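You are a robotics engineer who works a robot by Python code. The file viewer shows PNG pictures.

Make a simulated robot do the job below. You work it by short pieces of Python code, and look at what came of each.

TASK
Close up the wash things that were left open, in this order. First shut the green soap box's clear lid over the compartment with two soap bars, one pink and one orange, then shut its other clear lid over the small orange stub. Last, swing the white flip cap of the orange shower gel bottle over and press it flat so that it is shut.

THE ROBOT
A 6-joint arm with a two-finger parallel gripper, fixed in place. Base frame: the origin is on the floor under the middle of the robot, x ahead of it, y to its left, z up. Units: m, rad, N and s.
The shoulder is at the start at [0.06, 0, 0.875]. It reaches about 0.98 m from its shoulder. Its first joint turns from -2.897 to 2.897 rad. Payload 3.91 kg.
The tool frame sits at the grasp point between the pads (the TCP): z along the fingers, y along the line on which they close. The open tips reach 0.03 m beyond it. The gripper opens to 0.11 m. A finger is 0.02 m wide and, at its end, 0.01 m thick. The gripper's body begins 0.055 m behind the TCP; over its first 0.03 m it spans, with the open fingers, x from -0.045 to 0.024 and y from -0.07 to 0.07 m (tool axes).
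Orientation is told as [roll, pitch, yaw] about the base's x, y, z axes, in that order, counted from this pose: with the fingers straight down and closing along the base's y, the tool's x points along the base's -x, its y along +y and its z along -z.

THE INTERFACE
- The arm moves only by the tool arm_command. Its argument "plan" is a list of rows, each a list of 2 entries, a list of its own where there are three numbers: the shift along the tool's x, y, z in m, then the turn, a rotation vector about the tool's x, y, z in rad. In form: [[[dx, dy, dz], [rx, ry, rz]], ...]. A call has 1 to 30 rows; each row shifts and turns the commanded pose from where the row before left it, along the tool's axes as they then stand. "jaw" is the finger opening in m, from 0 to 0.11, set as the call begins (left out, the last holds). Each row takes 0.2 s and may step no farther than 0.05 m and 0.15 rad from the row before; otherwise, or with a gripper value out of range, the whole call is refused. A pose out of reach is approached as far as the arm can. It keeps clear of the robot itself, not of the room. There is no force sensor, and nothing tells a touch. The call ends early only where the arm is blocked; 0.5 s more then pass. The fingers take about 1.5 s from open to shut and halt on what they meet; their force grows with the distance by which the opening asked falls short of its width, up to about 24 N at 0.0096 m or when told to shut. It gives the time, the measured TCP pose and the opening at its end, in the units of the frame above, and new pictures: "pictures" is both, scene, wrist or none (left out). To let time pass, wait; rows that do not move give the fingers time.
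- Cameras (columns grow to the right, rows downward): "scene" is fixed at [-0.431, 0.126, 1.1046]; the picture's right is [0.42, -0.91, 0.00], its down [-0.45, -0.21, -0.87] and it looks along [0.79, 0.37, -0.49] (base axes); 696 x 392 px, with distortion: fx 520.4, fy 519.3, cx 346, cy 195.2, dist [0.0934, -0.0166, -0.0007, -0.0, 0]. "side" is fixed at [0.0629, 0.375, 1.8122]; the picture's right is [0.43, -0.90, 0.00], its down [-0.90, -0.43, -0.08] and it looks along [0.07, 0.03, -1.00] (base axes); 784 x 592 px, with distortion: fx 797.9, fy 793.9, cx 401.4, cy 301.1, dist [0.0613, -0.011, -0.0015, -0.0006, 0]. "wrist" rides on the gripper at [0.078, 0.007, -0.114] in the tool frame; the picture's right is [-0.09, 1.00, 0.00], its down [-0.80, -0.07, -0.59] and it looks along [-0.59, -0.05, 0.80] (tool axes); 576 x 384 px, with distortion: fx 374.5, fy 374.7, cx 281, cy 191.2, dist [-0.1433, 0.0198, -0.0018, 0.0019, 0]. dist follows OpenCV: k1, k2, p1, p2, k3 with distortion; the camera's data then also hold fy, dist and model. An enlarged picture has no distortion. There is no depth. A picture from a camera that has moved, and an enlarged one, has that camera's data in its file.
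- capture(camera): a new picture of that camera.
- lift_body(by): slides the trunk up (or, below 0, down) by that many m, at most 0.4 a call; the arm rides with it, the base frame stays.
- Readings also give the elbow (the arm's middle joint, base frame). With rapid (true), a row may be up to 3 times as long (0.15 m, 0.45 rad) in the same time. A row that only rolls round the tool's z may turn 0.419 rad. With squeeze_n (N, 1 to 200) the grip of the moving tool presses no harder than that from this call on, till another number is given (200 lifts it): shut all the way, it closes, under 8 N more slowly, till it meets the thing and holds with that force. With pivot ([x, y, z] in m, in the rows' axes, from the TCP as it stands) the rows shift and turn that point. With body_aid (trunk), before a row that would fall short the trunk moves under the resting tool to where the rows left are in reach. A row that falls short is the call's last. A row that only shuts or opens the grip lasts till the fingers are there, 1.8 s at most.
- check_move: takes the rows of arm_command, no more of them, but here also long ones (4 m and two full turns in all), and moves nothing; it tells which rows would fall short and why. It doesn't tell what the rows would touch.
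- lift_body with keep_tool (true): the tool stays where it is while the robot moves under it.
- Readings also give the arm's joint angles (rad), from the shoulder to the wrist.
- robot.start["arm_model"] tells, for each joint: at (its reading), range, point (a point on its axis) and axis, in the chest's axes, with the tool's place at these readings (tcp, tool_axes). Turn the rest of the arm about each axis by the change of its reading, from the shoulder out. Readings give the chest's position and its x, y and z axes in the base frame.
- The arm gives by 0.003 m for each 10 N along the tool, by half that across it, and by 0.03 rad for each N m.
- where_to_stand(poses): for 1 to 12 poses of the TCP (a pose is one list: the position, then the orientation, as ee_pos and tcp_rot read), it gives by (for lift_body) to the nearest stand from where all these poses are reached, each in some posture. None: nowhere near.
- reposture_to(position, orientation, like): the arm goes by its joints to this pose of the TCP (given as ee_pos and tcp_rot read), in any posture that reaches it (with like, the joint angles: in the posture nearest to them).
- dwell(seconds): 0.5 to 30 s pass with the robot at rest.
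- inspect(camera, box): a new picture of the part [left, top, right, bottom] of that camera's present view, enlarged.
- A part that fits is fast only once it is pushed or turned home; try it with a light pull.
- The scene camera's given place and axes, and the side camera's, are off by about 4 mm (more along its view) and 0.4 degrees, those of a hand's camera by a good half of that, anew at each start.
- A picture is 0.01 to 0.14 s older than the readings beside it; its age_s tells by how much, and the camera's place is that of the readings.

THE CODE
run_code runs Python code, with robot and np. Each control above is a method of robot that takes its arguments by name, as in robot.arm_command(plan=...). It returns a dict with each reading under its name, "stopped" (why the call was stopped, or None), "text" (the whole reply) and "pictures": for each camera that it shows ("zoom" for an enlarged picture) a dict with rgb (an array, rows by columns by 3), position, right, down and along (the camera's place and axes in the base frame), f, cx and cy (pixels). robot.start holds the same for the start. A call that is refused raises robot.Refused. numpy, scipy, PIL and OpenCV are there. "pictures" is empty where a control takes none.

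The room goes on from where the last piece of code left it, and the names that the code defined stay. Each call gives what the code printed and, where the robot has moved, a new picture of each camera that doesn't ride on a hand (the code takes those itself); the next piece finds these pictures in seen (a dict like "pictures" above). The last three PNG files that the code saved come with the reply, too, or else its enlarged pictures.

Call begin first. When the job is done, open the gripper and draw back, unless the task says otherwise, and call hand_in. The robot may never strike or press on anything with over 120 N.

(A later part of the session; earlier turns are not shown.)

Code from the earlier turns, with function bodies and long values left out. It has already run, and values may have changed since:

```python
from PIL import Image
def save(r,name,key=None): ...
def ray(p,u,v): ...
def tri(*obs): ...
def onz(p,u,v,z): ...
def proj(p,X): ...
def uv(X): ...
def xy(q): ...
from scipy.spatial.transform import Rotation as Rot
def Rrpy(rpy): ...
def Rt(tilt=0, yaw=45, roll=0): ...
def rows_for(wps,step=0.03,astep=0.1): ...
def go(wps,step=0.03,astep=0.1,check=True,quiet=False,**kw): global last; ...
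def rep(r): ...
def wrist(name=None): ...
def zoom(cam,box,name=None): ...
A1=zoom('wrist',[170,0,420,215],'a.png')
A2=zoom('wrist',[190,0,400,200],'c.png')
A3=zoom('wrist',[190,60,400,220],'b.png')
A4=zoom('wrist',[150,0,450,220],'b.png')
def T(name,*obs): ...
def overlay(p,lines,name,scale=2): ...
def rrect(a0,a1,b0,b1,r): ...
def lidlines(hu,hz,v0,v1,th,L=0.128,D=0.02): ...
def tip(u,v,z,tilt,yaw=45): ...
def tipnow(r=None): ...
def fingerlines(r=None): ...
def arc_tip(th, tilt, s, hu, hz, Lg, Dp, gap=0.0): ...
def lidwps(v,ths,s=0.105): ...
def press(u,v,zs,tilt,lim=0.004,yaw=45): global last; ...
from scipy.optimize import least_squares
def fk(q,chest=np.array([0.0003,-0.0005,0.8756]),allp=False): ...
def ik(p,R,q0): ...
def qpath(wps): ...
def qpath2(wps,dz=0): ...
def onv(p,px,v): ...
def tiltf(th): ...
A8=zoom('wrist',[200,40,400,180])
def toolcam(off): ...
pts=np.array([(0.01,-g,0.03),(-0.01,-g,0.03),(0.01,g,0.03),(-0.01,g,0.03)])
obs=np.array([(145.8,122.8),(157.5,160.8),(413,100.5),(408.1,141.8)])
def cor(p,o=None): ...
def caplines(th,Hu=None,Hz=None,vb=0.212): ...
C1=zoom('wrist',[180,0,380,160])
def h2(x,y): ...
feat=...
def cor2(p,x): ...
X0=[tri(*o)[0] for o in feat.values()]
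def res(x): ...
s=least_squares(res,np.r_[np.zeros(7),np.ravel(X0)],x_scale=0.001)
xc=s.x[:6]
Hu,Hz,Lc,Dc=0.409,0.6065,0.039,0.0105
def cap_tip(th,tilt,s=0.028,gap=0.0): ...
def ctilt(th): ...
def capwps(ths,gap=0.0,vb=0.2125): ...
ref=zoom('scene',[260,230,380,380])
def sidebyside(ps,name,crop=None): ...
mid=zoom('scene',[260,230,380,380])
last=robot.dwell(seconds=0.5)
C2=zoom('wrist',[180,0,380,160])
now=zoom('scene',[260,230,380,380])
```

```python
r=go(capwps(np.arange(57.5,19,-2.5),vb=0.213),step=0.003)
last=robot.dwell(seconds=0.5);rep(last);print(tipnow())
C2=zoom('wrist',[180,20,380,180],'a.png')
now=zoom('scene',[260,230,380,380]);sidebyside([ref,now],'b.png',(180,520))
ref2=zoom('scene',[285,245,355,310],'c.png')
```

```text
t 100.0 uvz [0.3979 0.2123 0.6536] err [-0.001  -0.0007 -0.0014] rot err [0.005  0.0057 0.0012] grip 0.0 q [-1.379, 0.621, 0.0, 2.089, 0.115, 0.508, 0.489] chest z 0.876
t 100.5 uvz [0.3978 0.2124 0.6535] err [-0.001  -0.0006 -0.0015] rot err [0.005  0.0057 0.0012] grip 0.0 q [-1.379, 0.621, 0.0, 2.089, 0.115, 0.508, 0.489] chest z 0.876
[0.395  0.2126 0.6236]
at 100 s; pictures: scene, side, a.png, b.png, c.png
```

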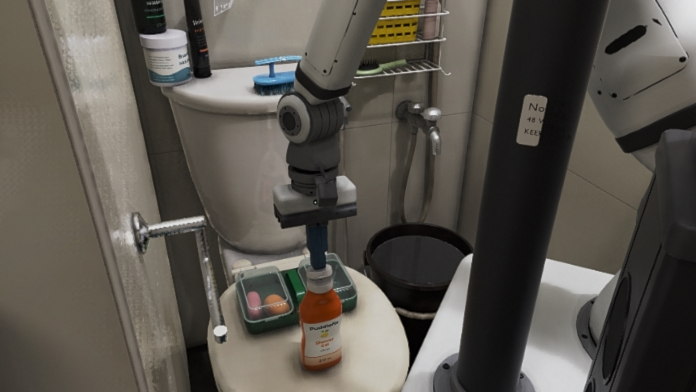

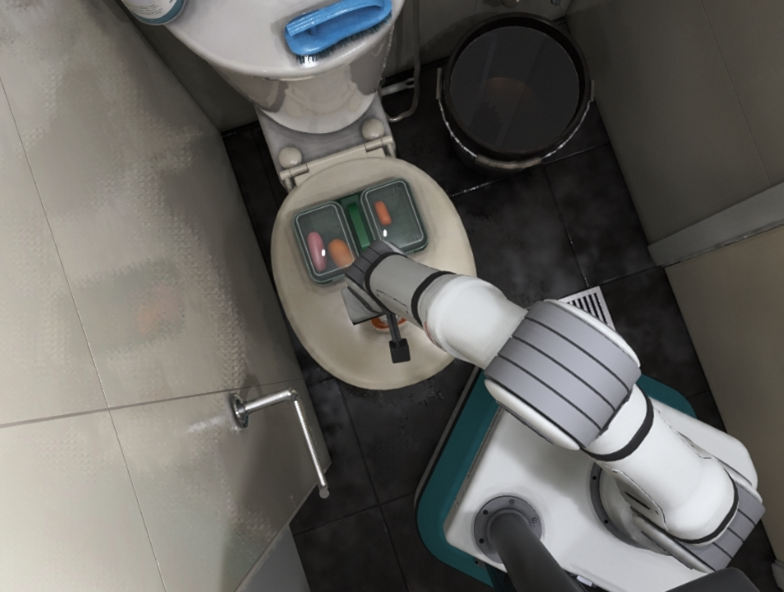

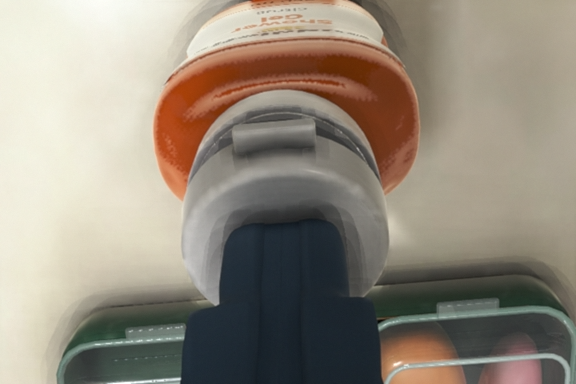

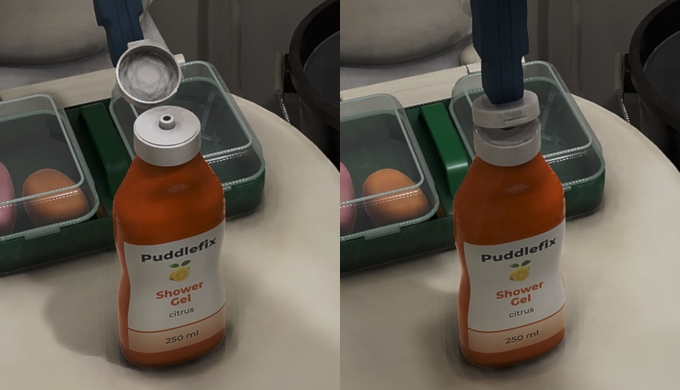

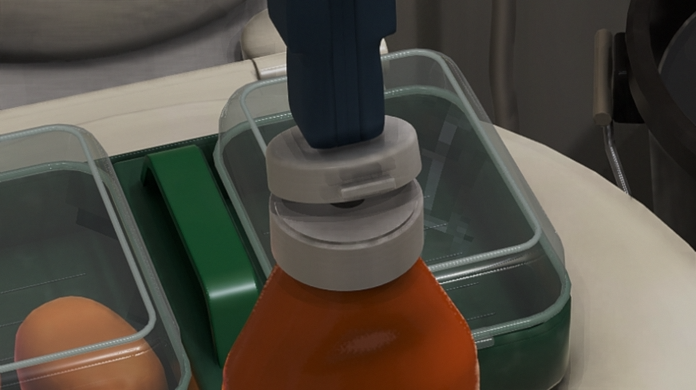

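```python
r=go([tip(0.3945,0.213,0.6235,-3),tip(0.3935,0.213,0.622,-1.5),tip(0.3925,0.213,0.621,0)],step=0.002)
press(0.392,0.213,[0.620,0.618,0.6165,0.615,0.6135,0.612],0,lim=0.002)
C2=zoom('wrist',[180,20,380,180],'a.png')
now=zoom('scene',[260,230,380,380]);sidebyside([ref,now],'b.png',(180,520))
zoom('scene',[285,245,355,310],'c.png');
```

```text
t 102.0 uvz [0.3928 0.2114 0.6508] err [ 0.0003 -0.0016 -0.0002] rot err [ 0.005   0.002  -0.0004] grip 0.0 q [-1.41, 0.602, 0.0, 2.154, 0.014, 0.386, 0.613] chest z 0.876
cmd 0.62 tip [0.3923 0.212  0.6189] dz -0.0011 rot [0.006  0.002  0.0016]
cmd 0.618 tip [0.392  0.2121 0.6161] dz -0.0019 rot [0.006  0.002  0.0016]
cmd 0.6165 tip [0.3919 0.2113 0.6157] dz -0.0008 rot [0.006  0.002  0.0016]
cmd 0.615 tip [0.3922 0.212  0.6157] dz 0.0007 rot [0.006  0.002  0.0016]
cmd 0.6135 tip [0.3921 0.2117 0.6157] dz 0.0022 rot [0.007  0.     0.0026]
at 107 s; pictures: scene, side, a.png, b.png, c.png
```

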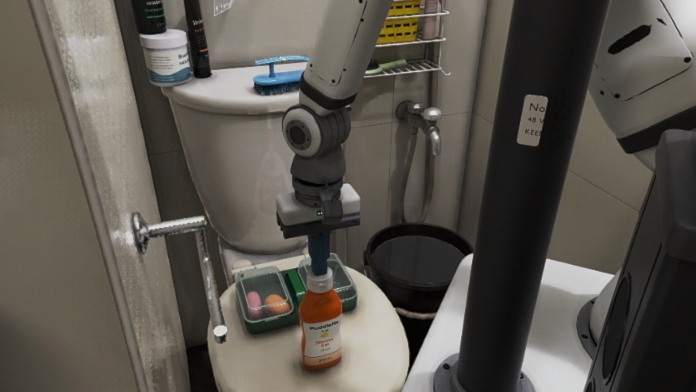

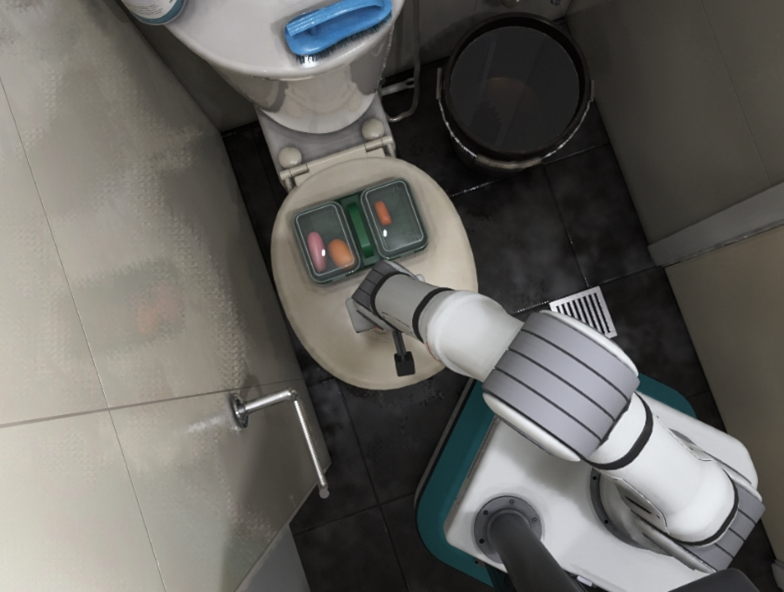

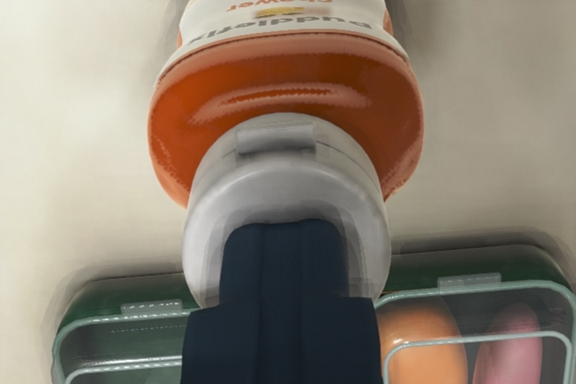

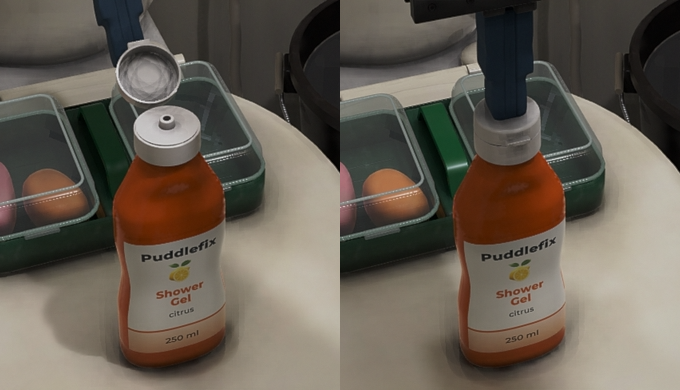

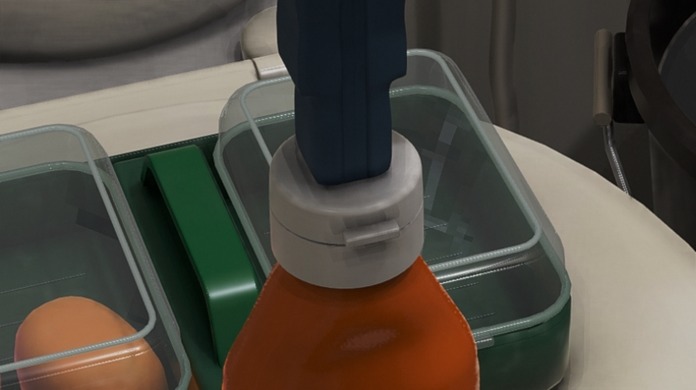

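```python
press(0.392,0.213,[0.612,0.6105],0,lim=0.0045)
pr=zoom('scene',[295,255,345,300])
r=go([tip(0.392,0.213,0.622,0)],step=0.002,quiet=True)
r=go([tip(0.392,0.213,0.66,0)],step=0.008)
last=robot.dwell(seconds=2)
af=zoom('scene',[295,255,345,300]);sidebyside([pr,af],'a.png',(130,570))
now=zoom('scene',[260,230,380,380]);sidebyside([ref,now],'b.png',(180,520))
```

```text
cmd 0.612 tip [0.3921 0.212  0.6156] dz 0.0036 rot [0.005  0.002  0.0016]
cmd 0.6105 tip [0.392  0.2119 0.6156] dz 0.0051 rot [0.006  0.001  0.0026]
t 111.8 uvz [0.3923 0.2117 0.6894] err [ 0.0003 -0.0013 -0.0006] rot err [0.006  0.003  0.0006] grip 0.0 q [-1.412, 0.511, 0.0, 2.154, 0.012, 0.475, 0.614] chest z 0.8745
at 114 s; pictures: scene, side, a.png, b.png
```

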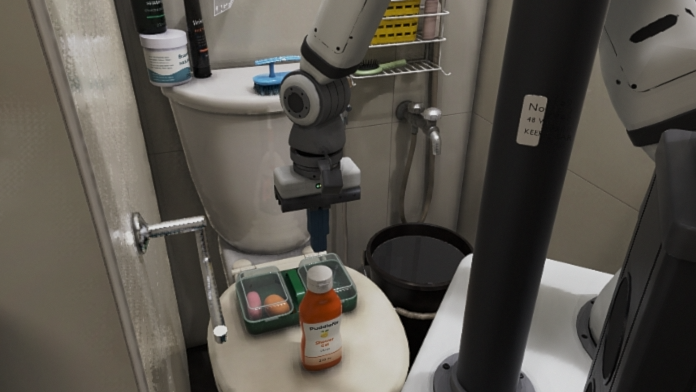

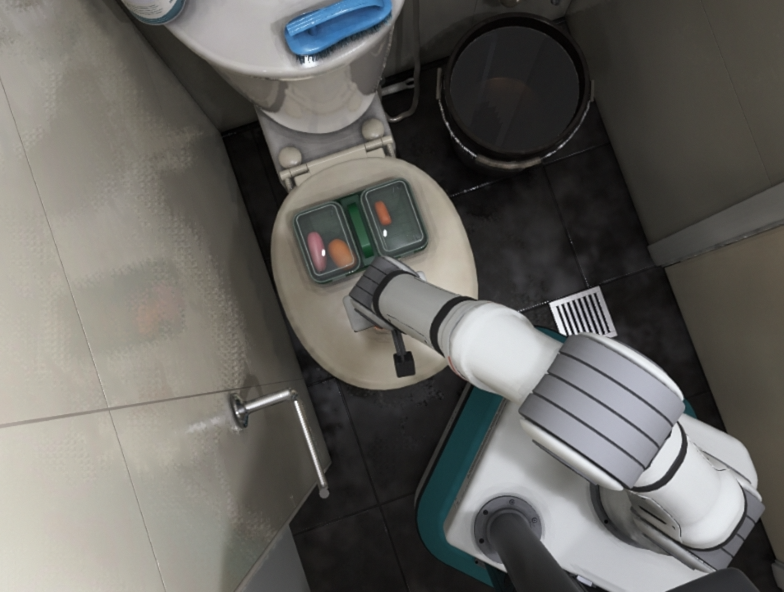

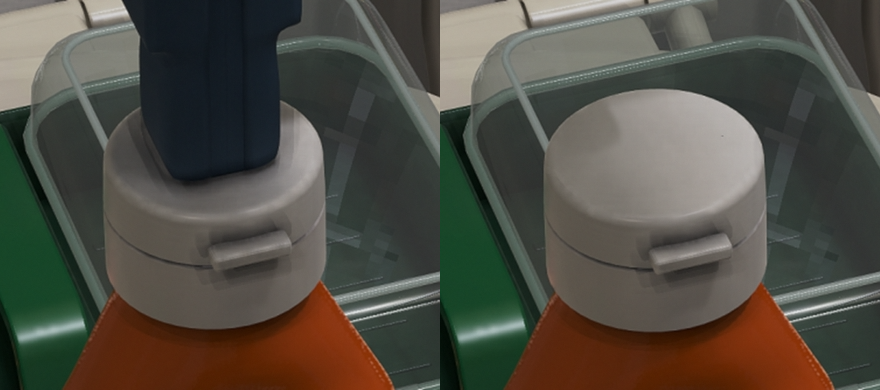

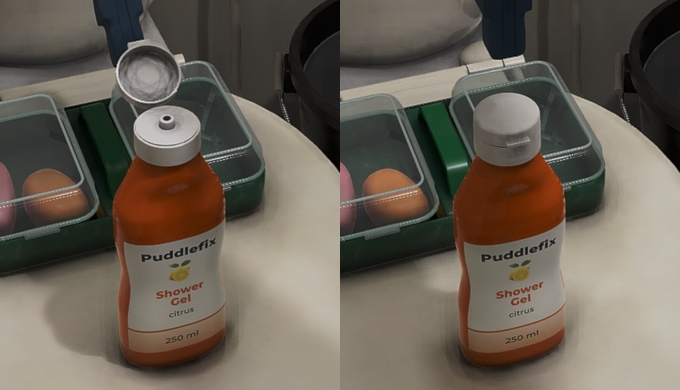

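```python
r=go([(xy([0.43,0.15,0.75]),Rt(0,70)),(xy([0.43,0.10,0.74]),Rt(25,130))])
r=go([(xy([0.43,0.105,0.65]),Rt(45,135))],jaw=0.11)
last=robot.dwell(seconds=1)
w13=wrist('a.png')
c=proj(cor2(w13,xc),xy([0.39,0.212,0.603]))[0]
A9=zoom('wrist',[int(c[0]-55),int(c[1]-38),int(c[0]+55),int(c[1]+38)])
Image.fromarray(A9['rgb'][::-1,::-1]).save('b.png')
```

```text
t 117.6 uvz [0.4307 0.0993 0.7376] err [ 0.0007 -0.0007 -0.0024] rot err [ 0.0007 -0.0001  0.0041] grip 0.0 q [-0.929, 0.372, 0.0, 2.292, 0.892, 0.559, -2.129] chest z 0.8745
t 118.8 uvz [0.4273 0.1037 0.6473] err [-0.0027 -0.0013 -0.0027] rot err [ 0.0066 -0.     -0.0032] grip 0.0819 q [-0.787, 0.716, 0.0, 2.272, 1.426, 0.801, -2.929] chest z 0.8745
at 120 s; pictures: scene, side, a.png, b.png
```

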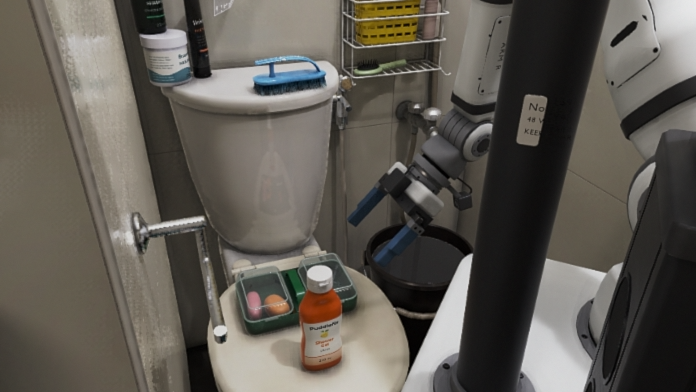

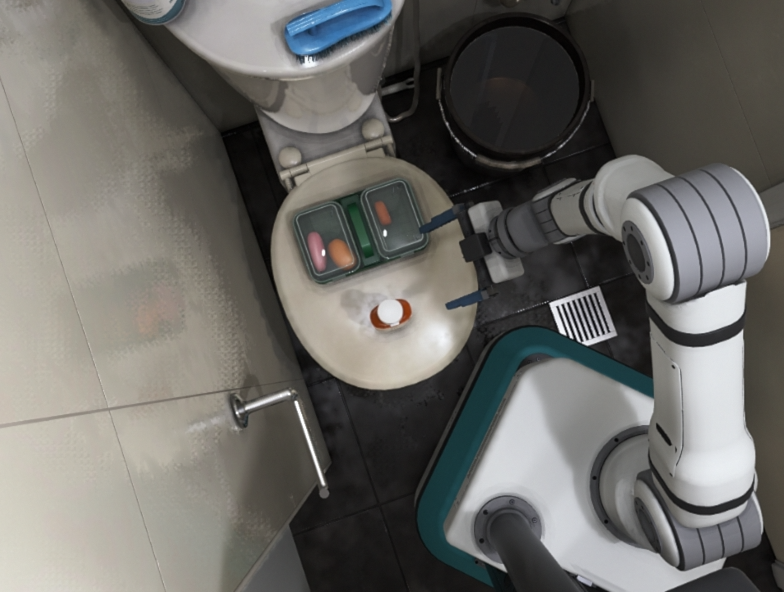

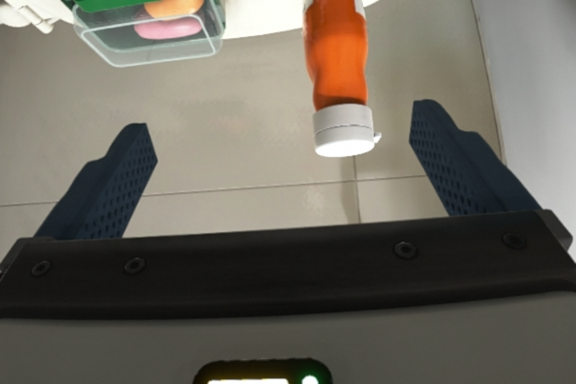

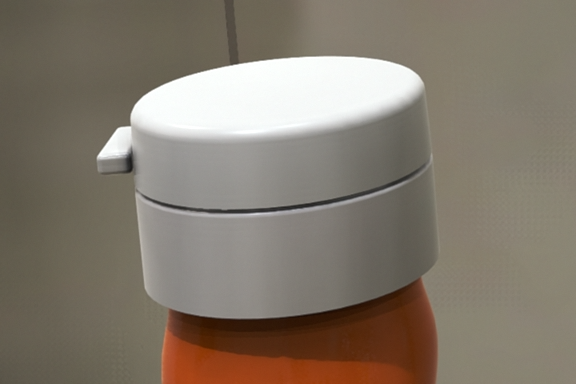

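```python
r=go([(xy([0.45,0.07,0.74]),Rt(22,125)),(xy([0.48,0.03,0.79]),Rt(0,70)),(np.array([0.4261,0.3664,0.79]),Rt(0,0))],jaw=0.11)
last=robot.dwell(seconds=4);rep(last)
zoom('scene',[215,235,385,380],'a.png');zoom('side',[270,155,450,345],'b.png');
```

```text
t 126.0 uvz [ 0.5612 -0.0442  0.7878] err [ 0.0008 -0.002  -0.0022] rot err [ 0.0014  0.0057 -0.004 ] grip 0.1093 q [-0.782, 0.482, 0.0, 1.819, 0.003, 0.846, 0.784] chest z 0.8745
t 130.0 uvz [ 0.561  -0.044   0.7878] err [ 0.0006 -0.0018 -0.0022] rot err [ 0.0021  0.0064 -0.003 ] grip 0.1093 q [-0.782, 0.482, 0.0, 1.82, 0.002, 0.846, 0.782] chest z 0.8745
at 130 s; pictures: scene, side, a.png, b.png
```

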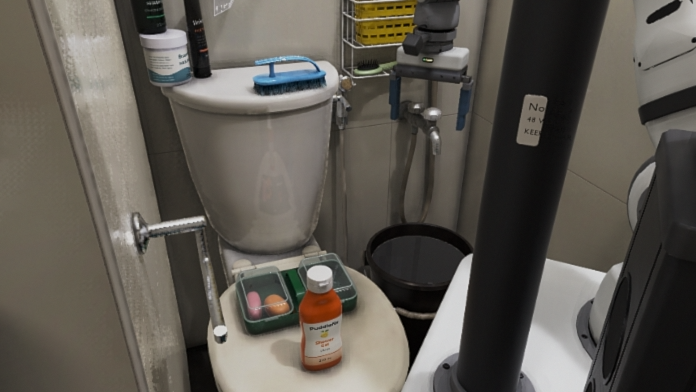

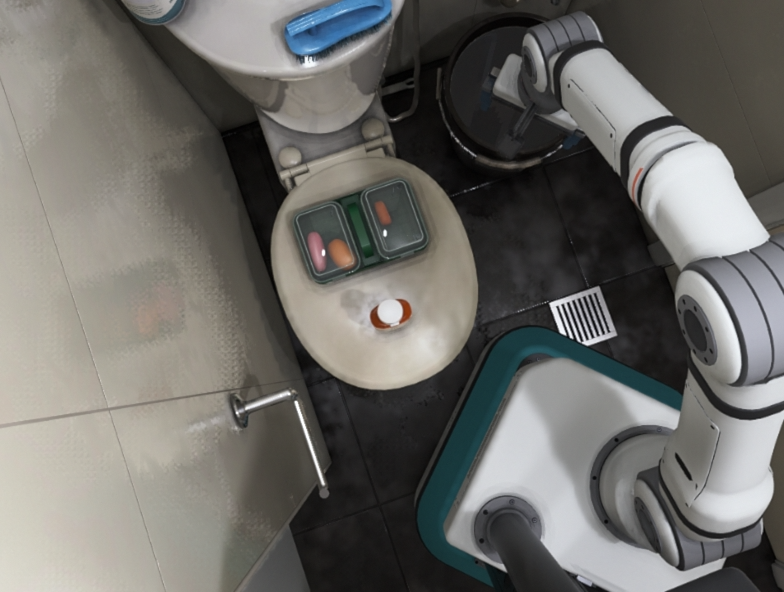

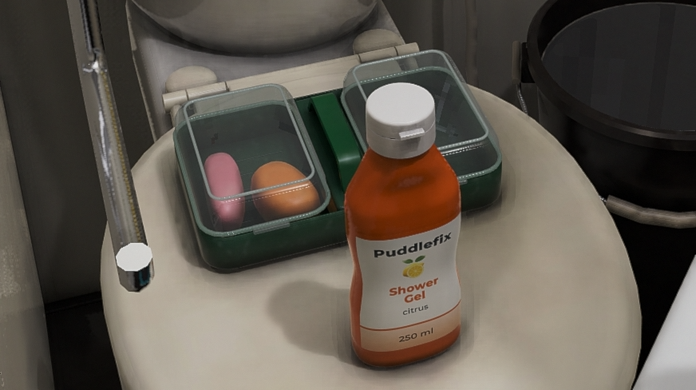

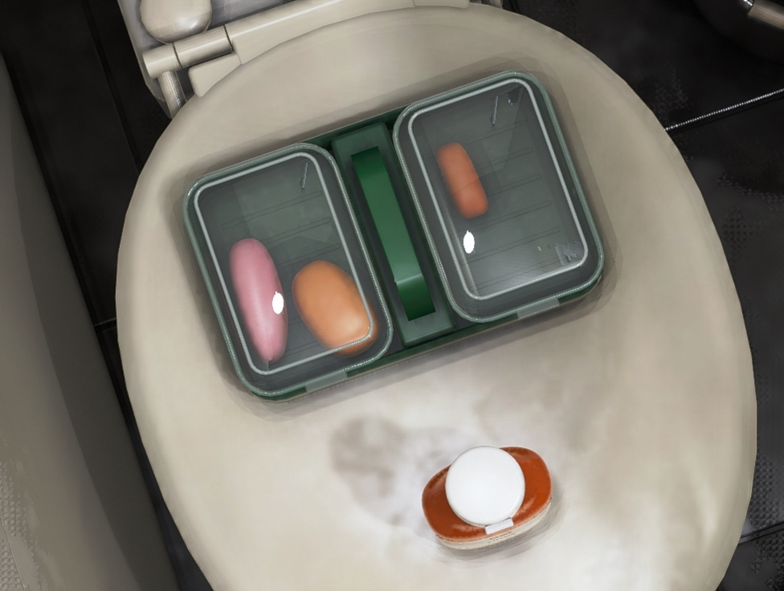

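Request:
hand_in()

```text
Handed in.
```

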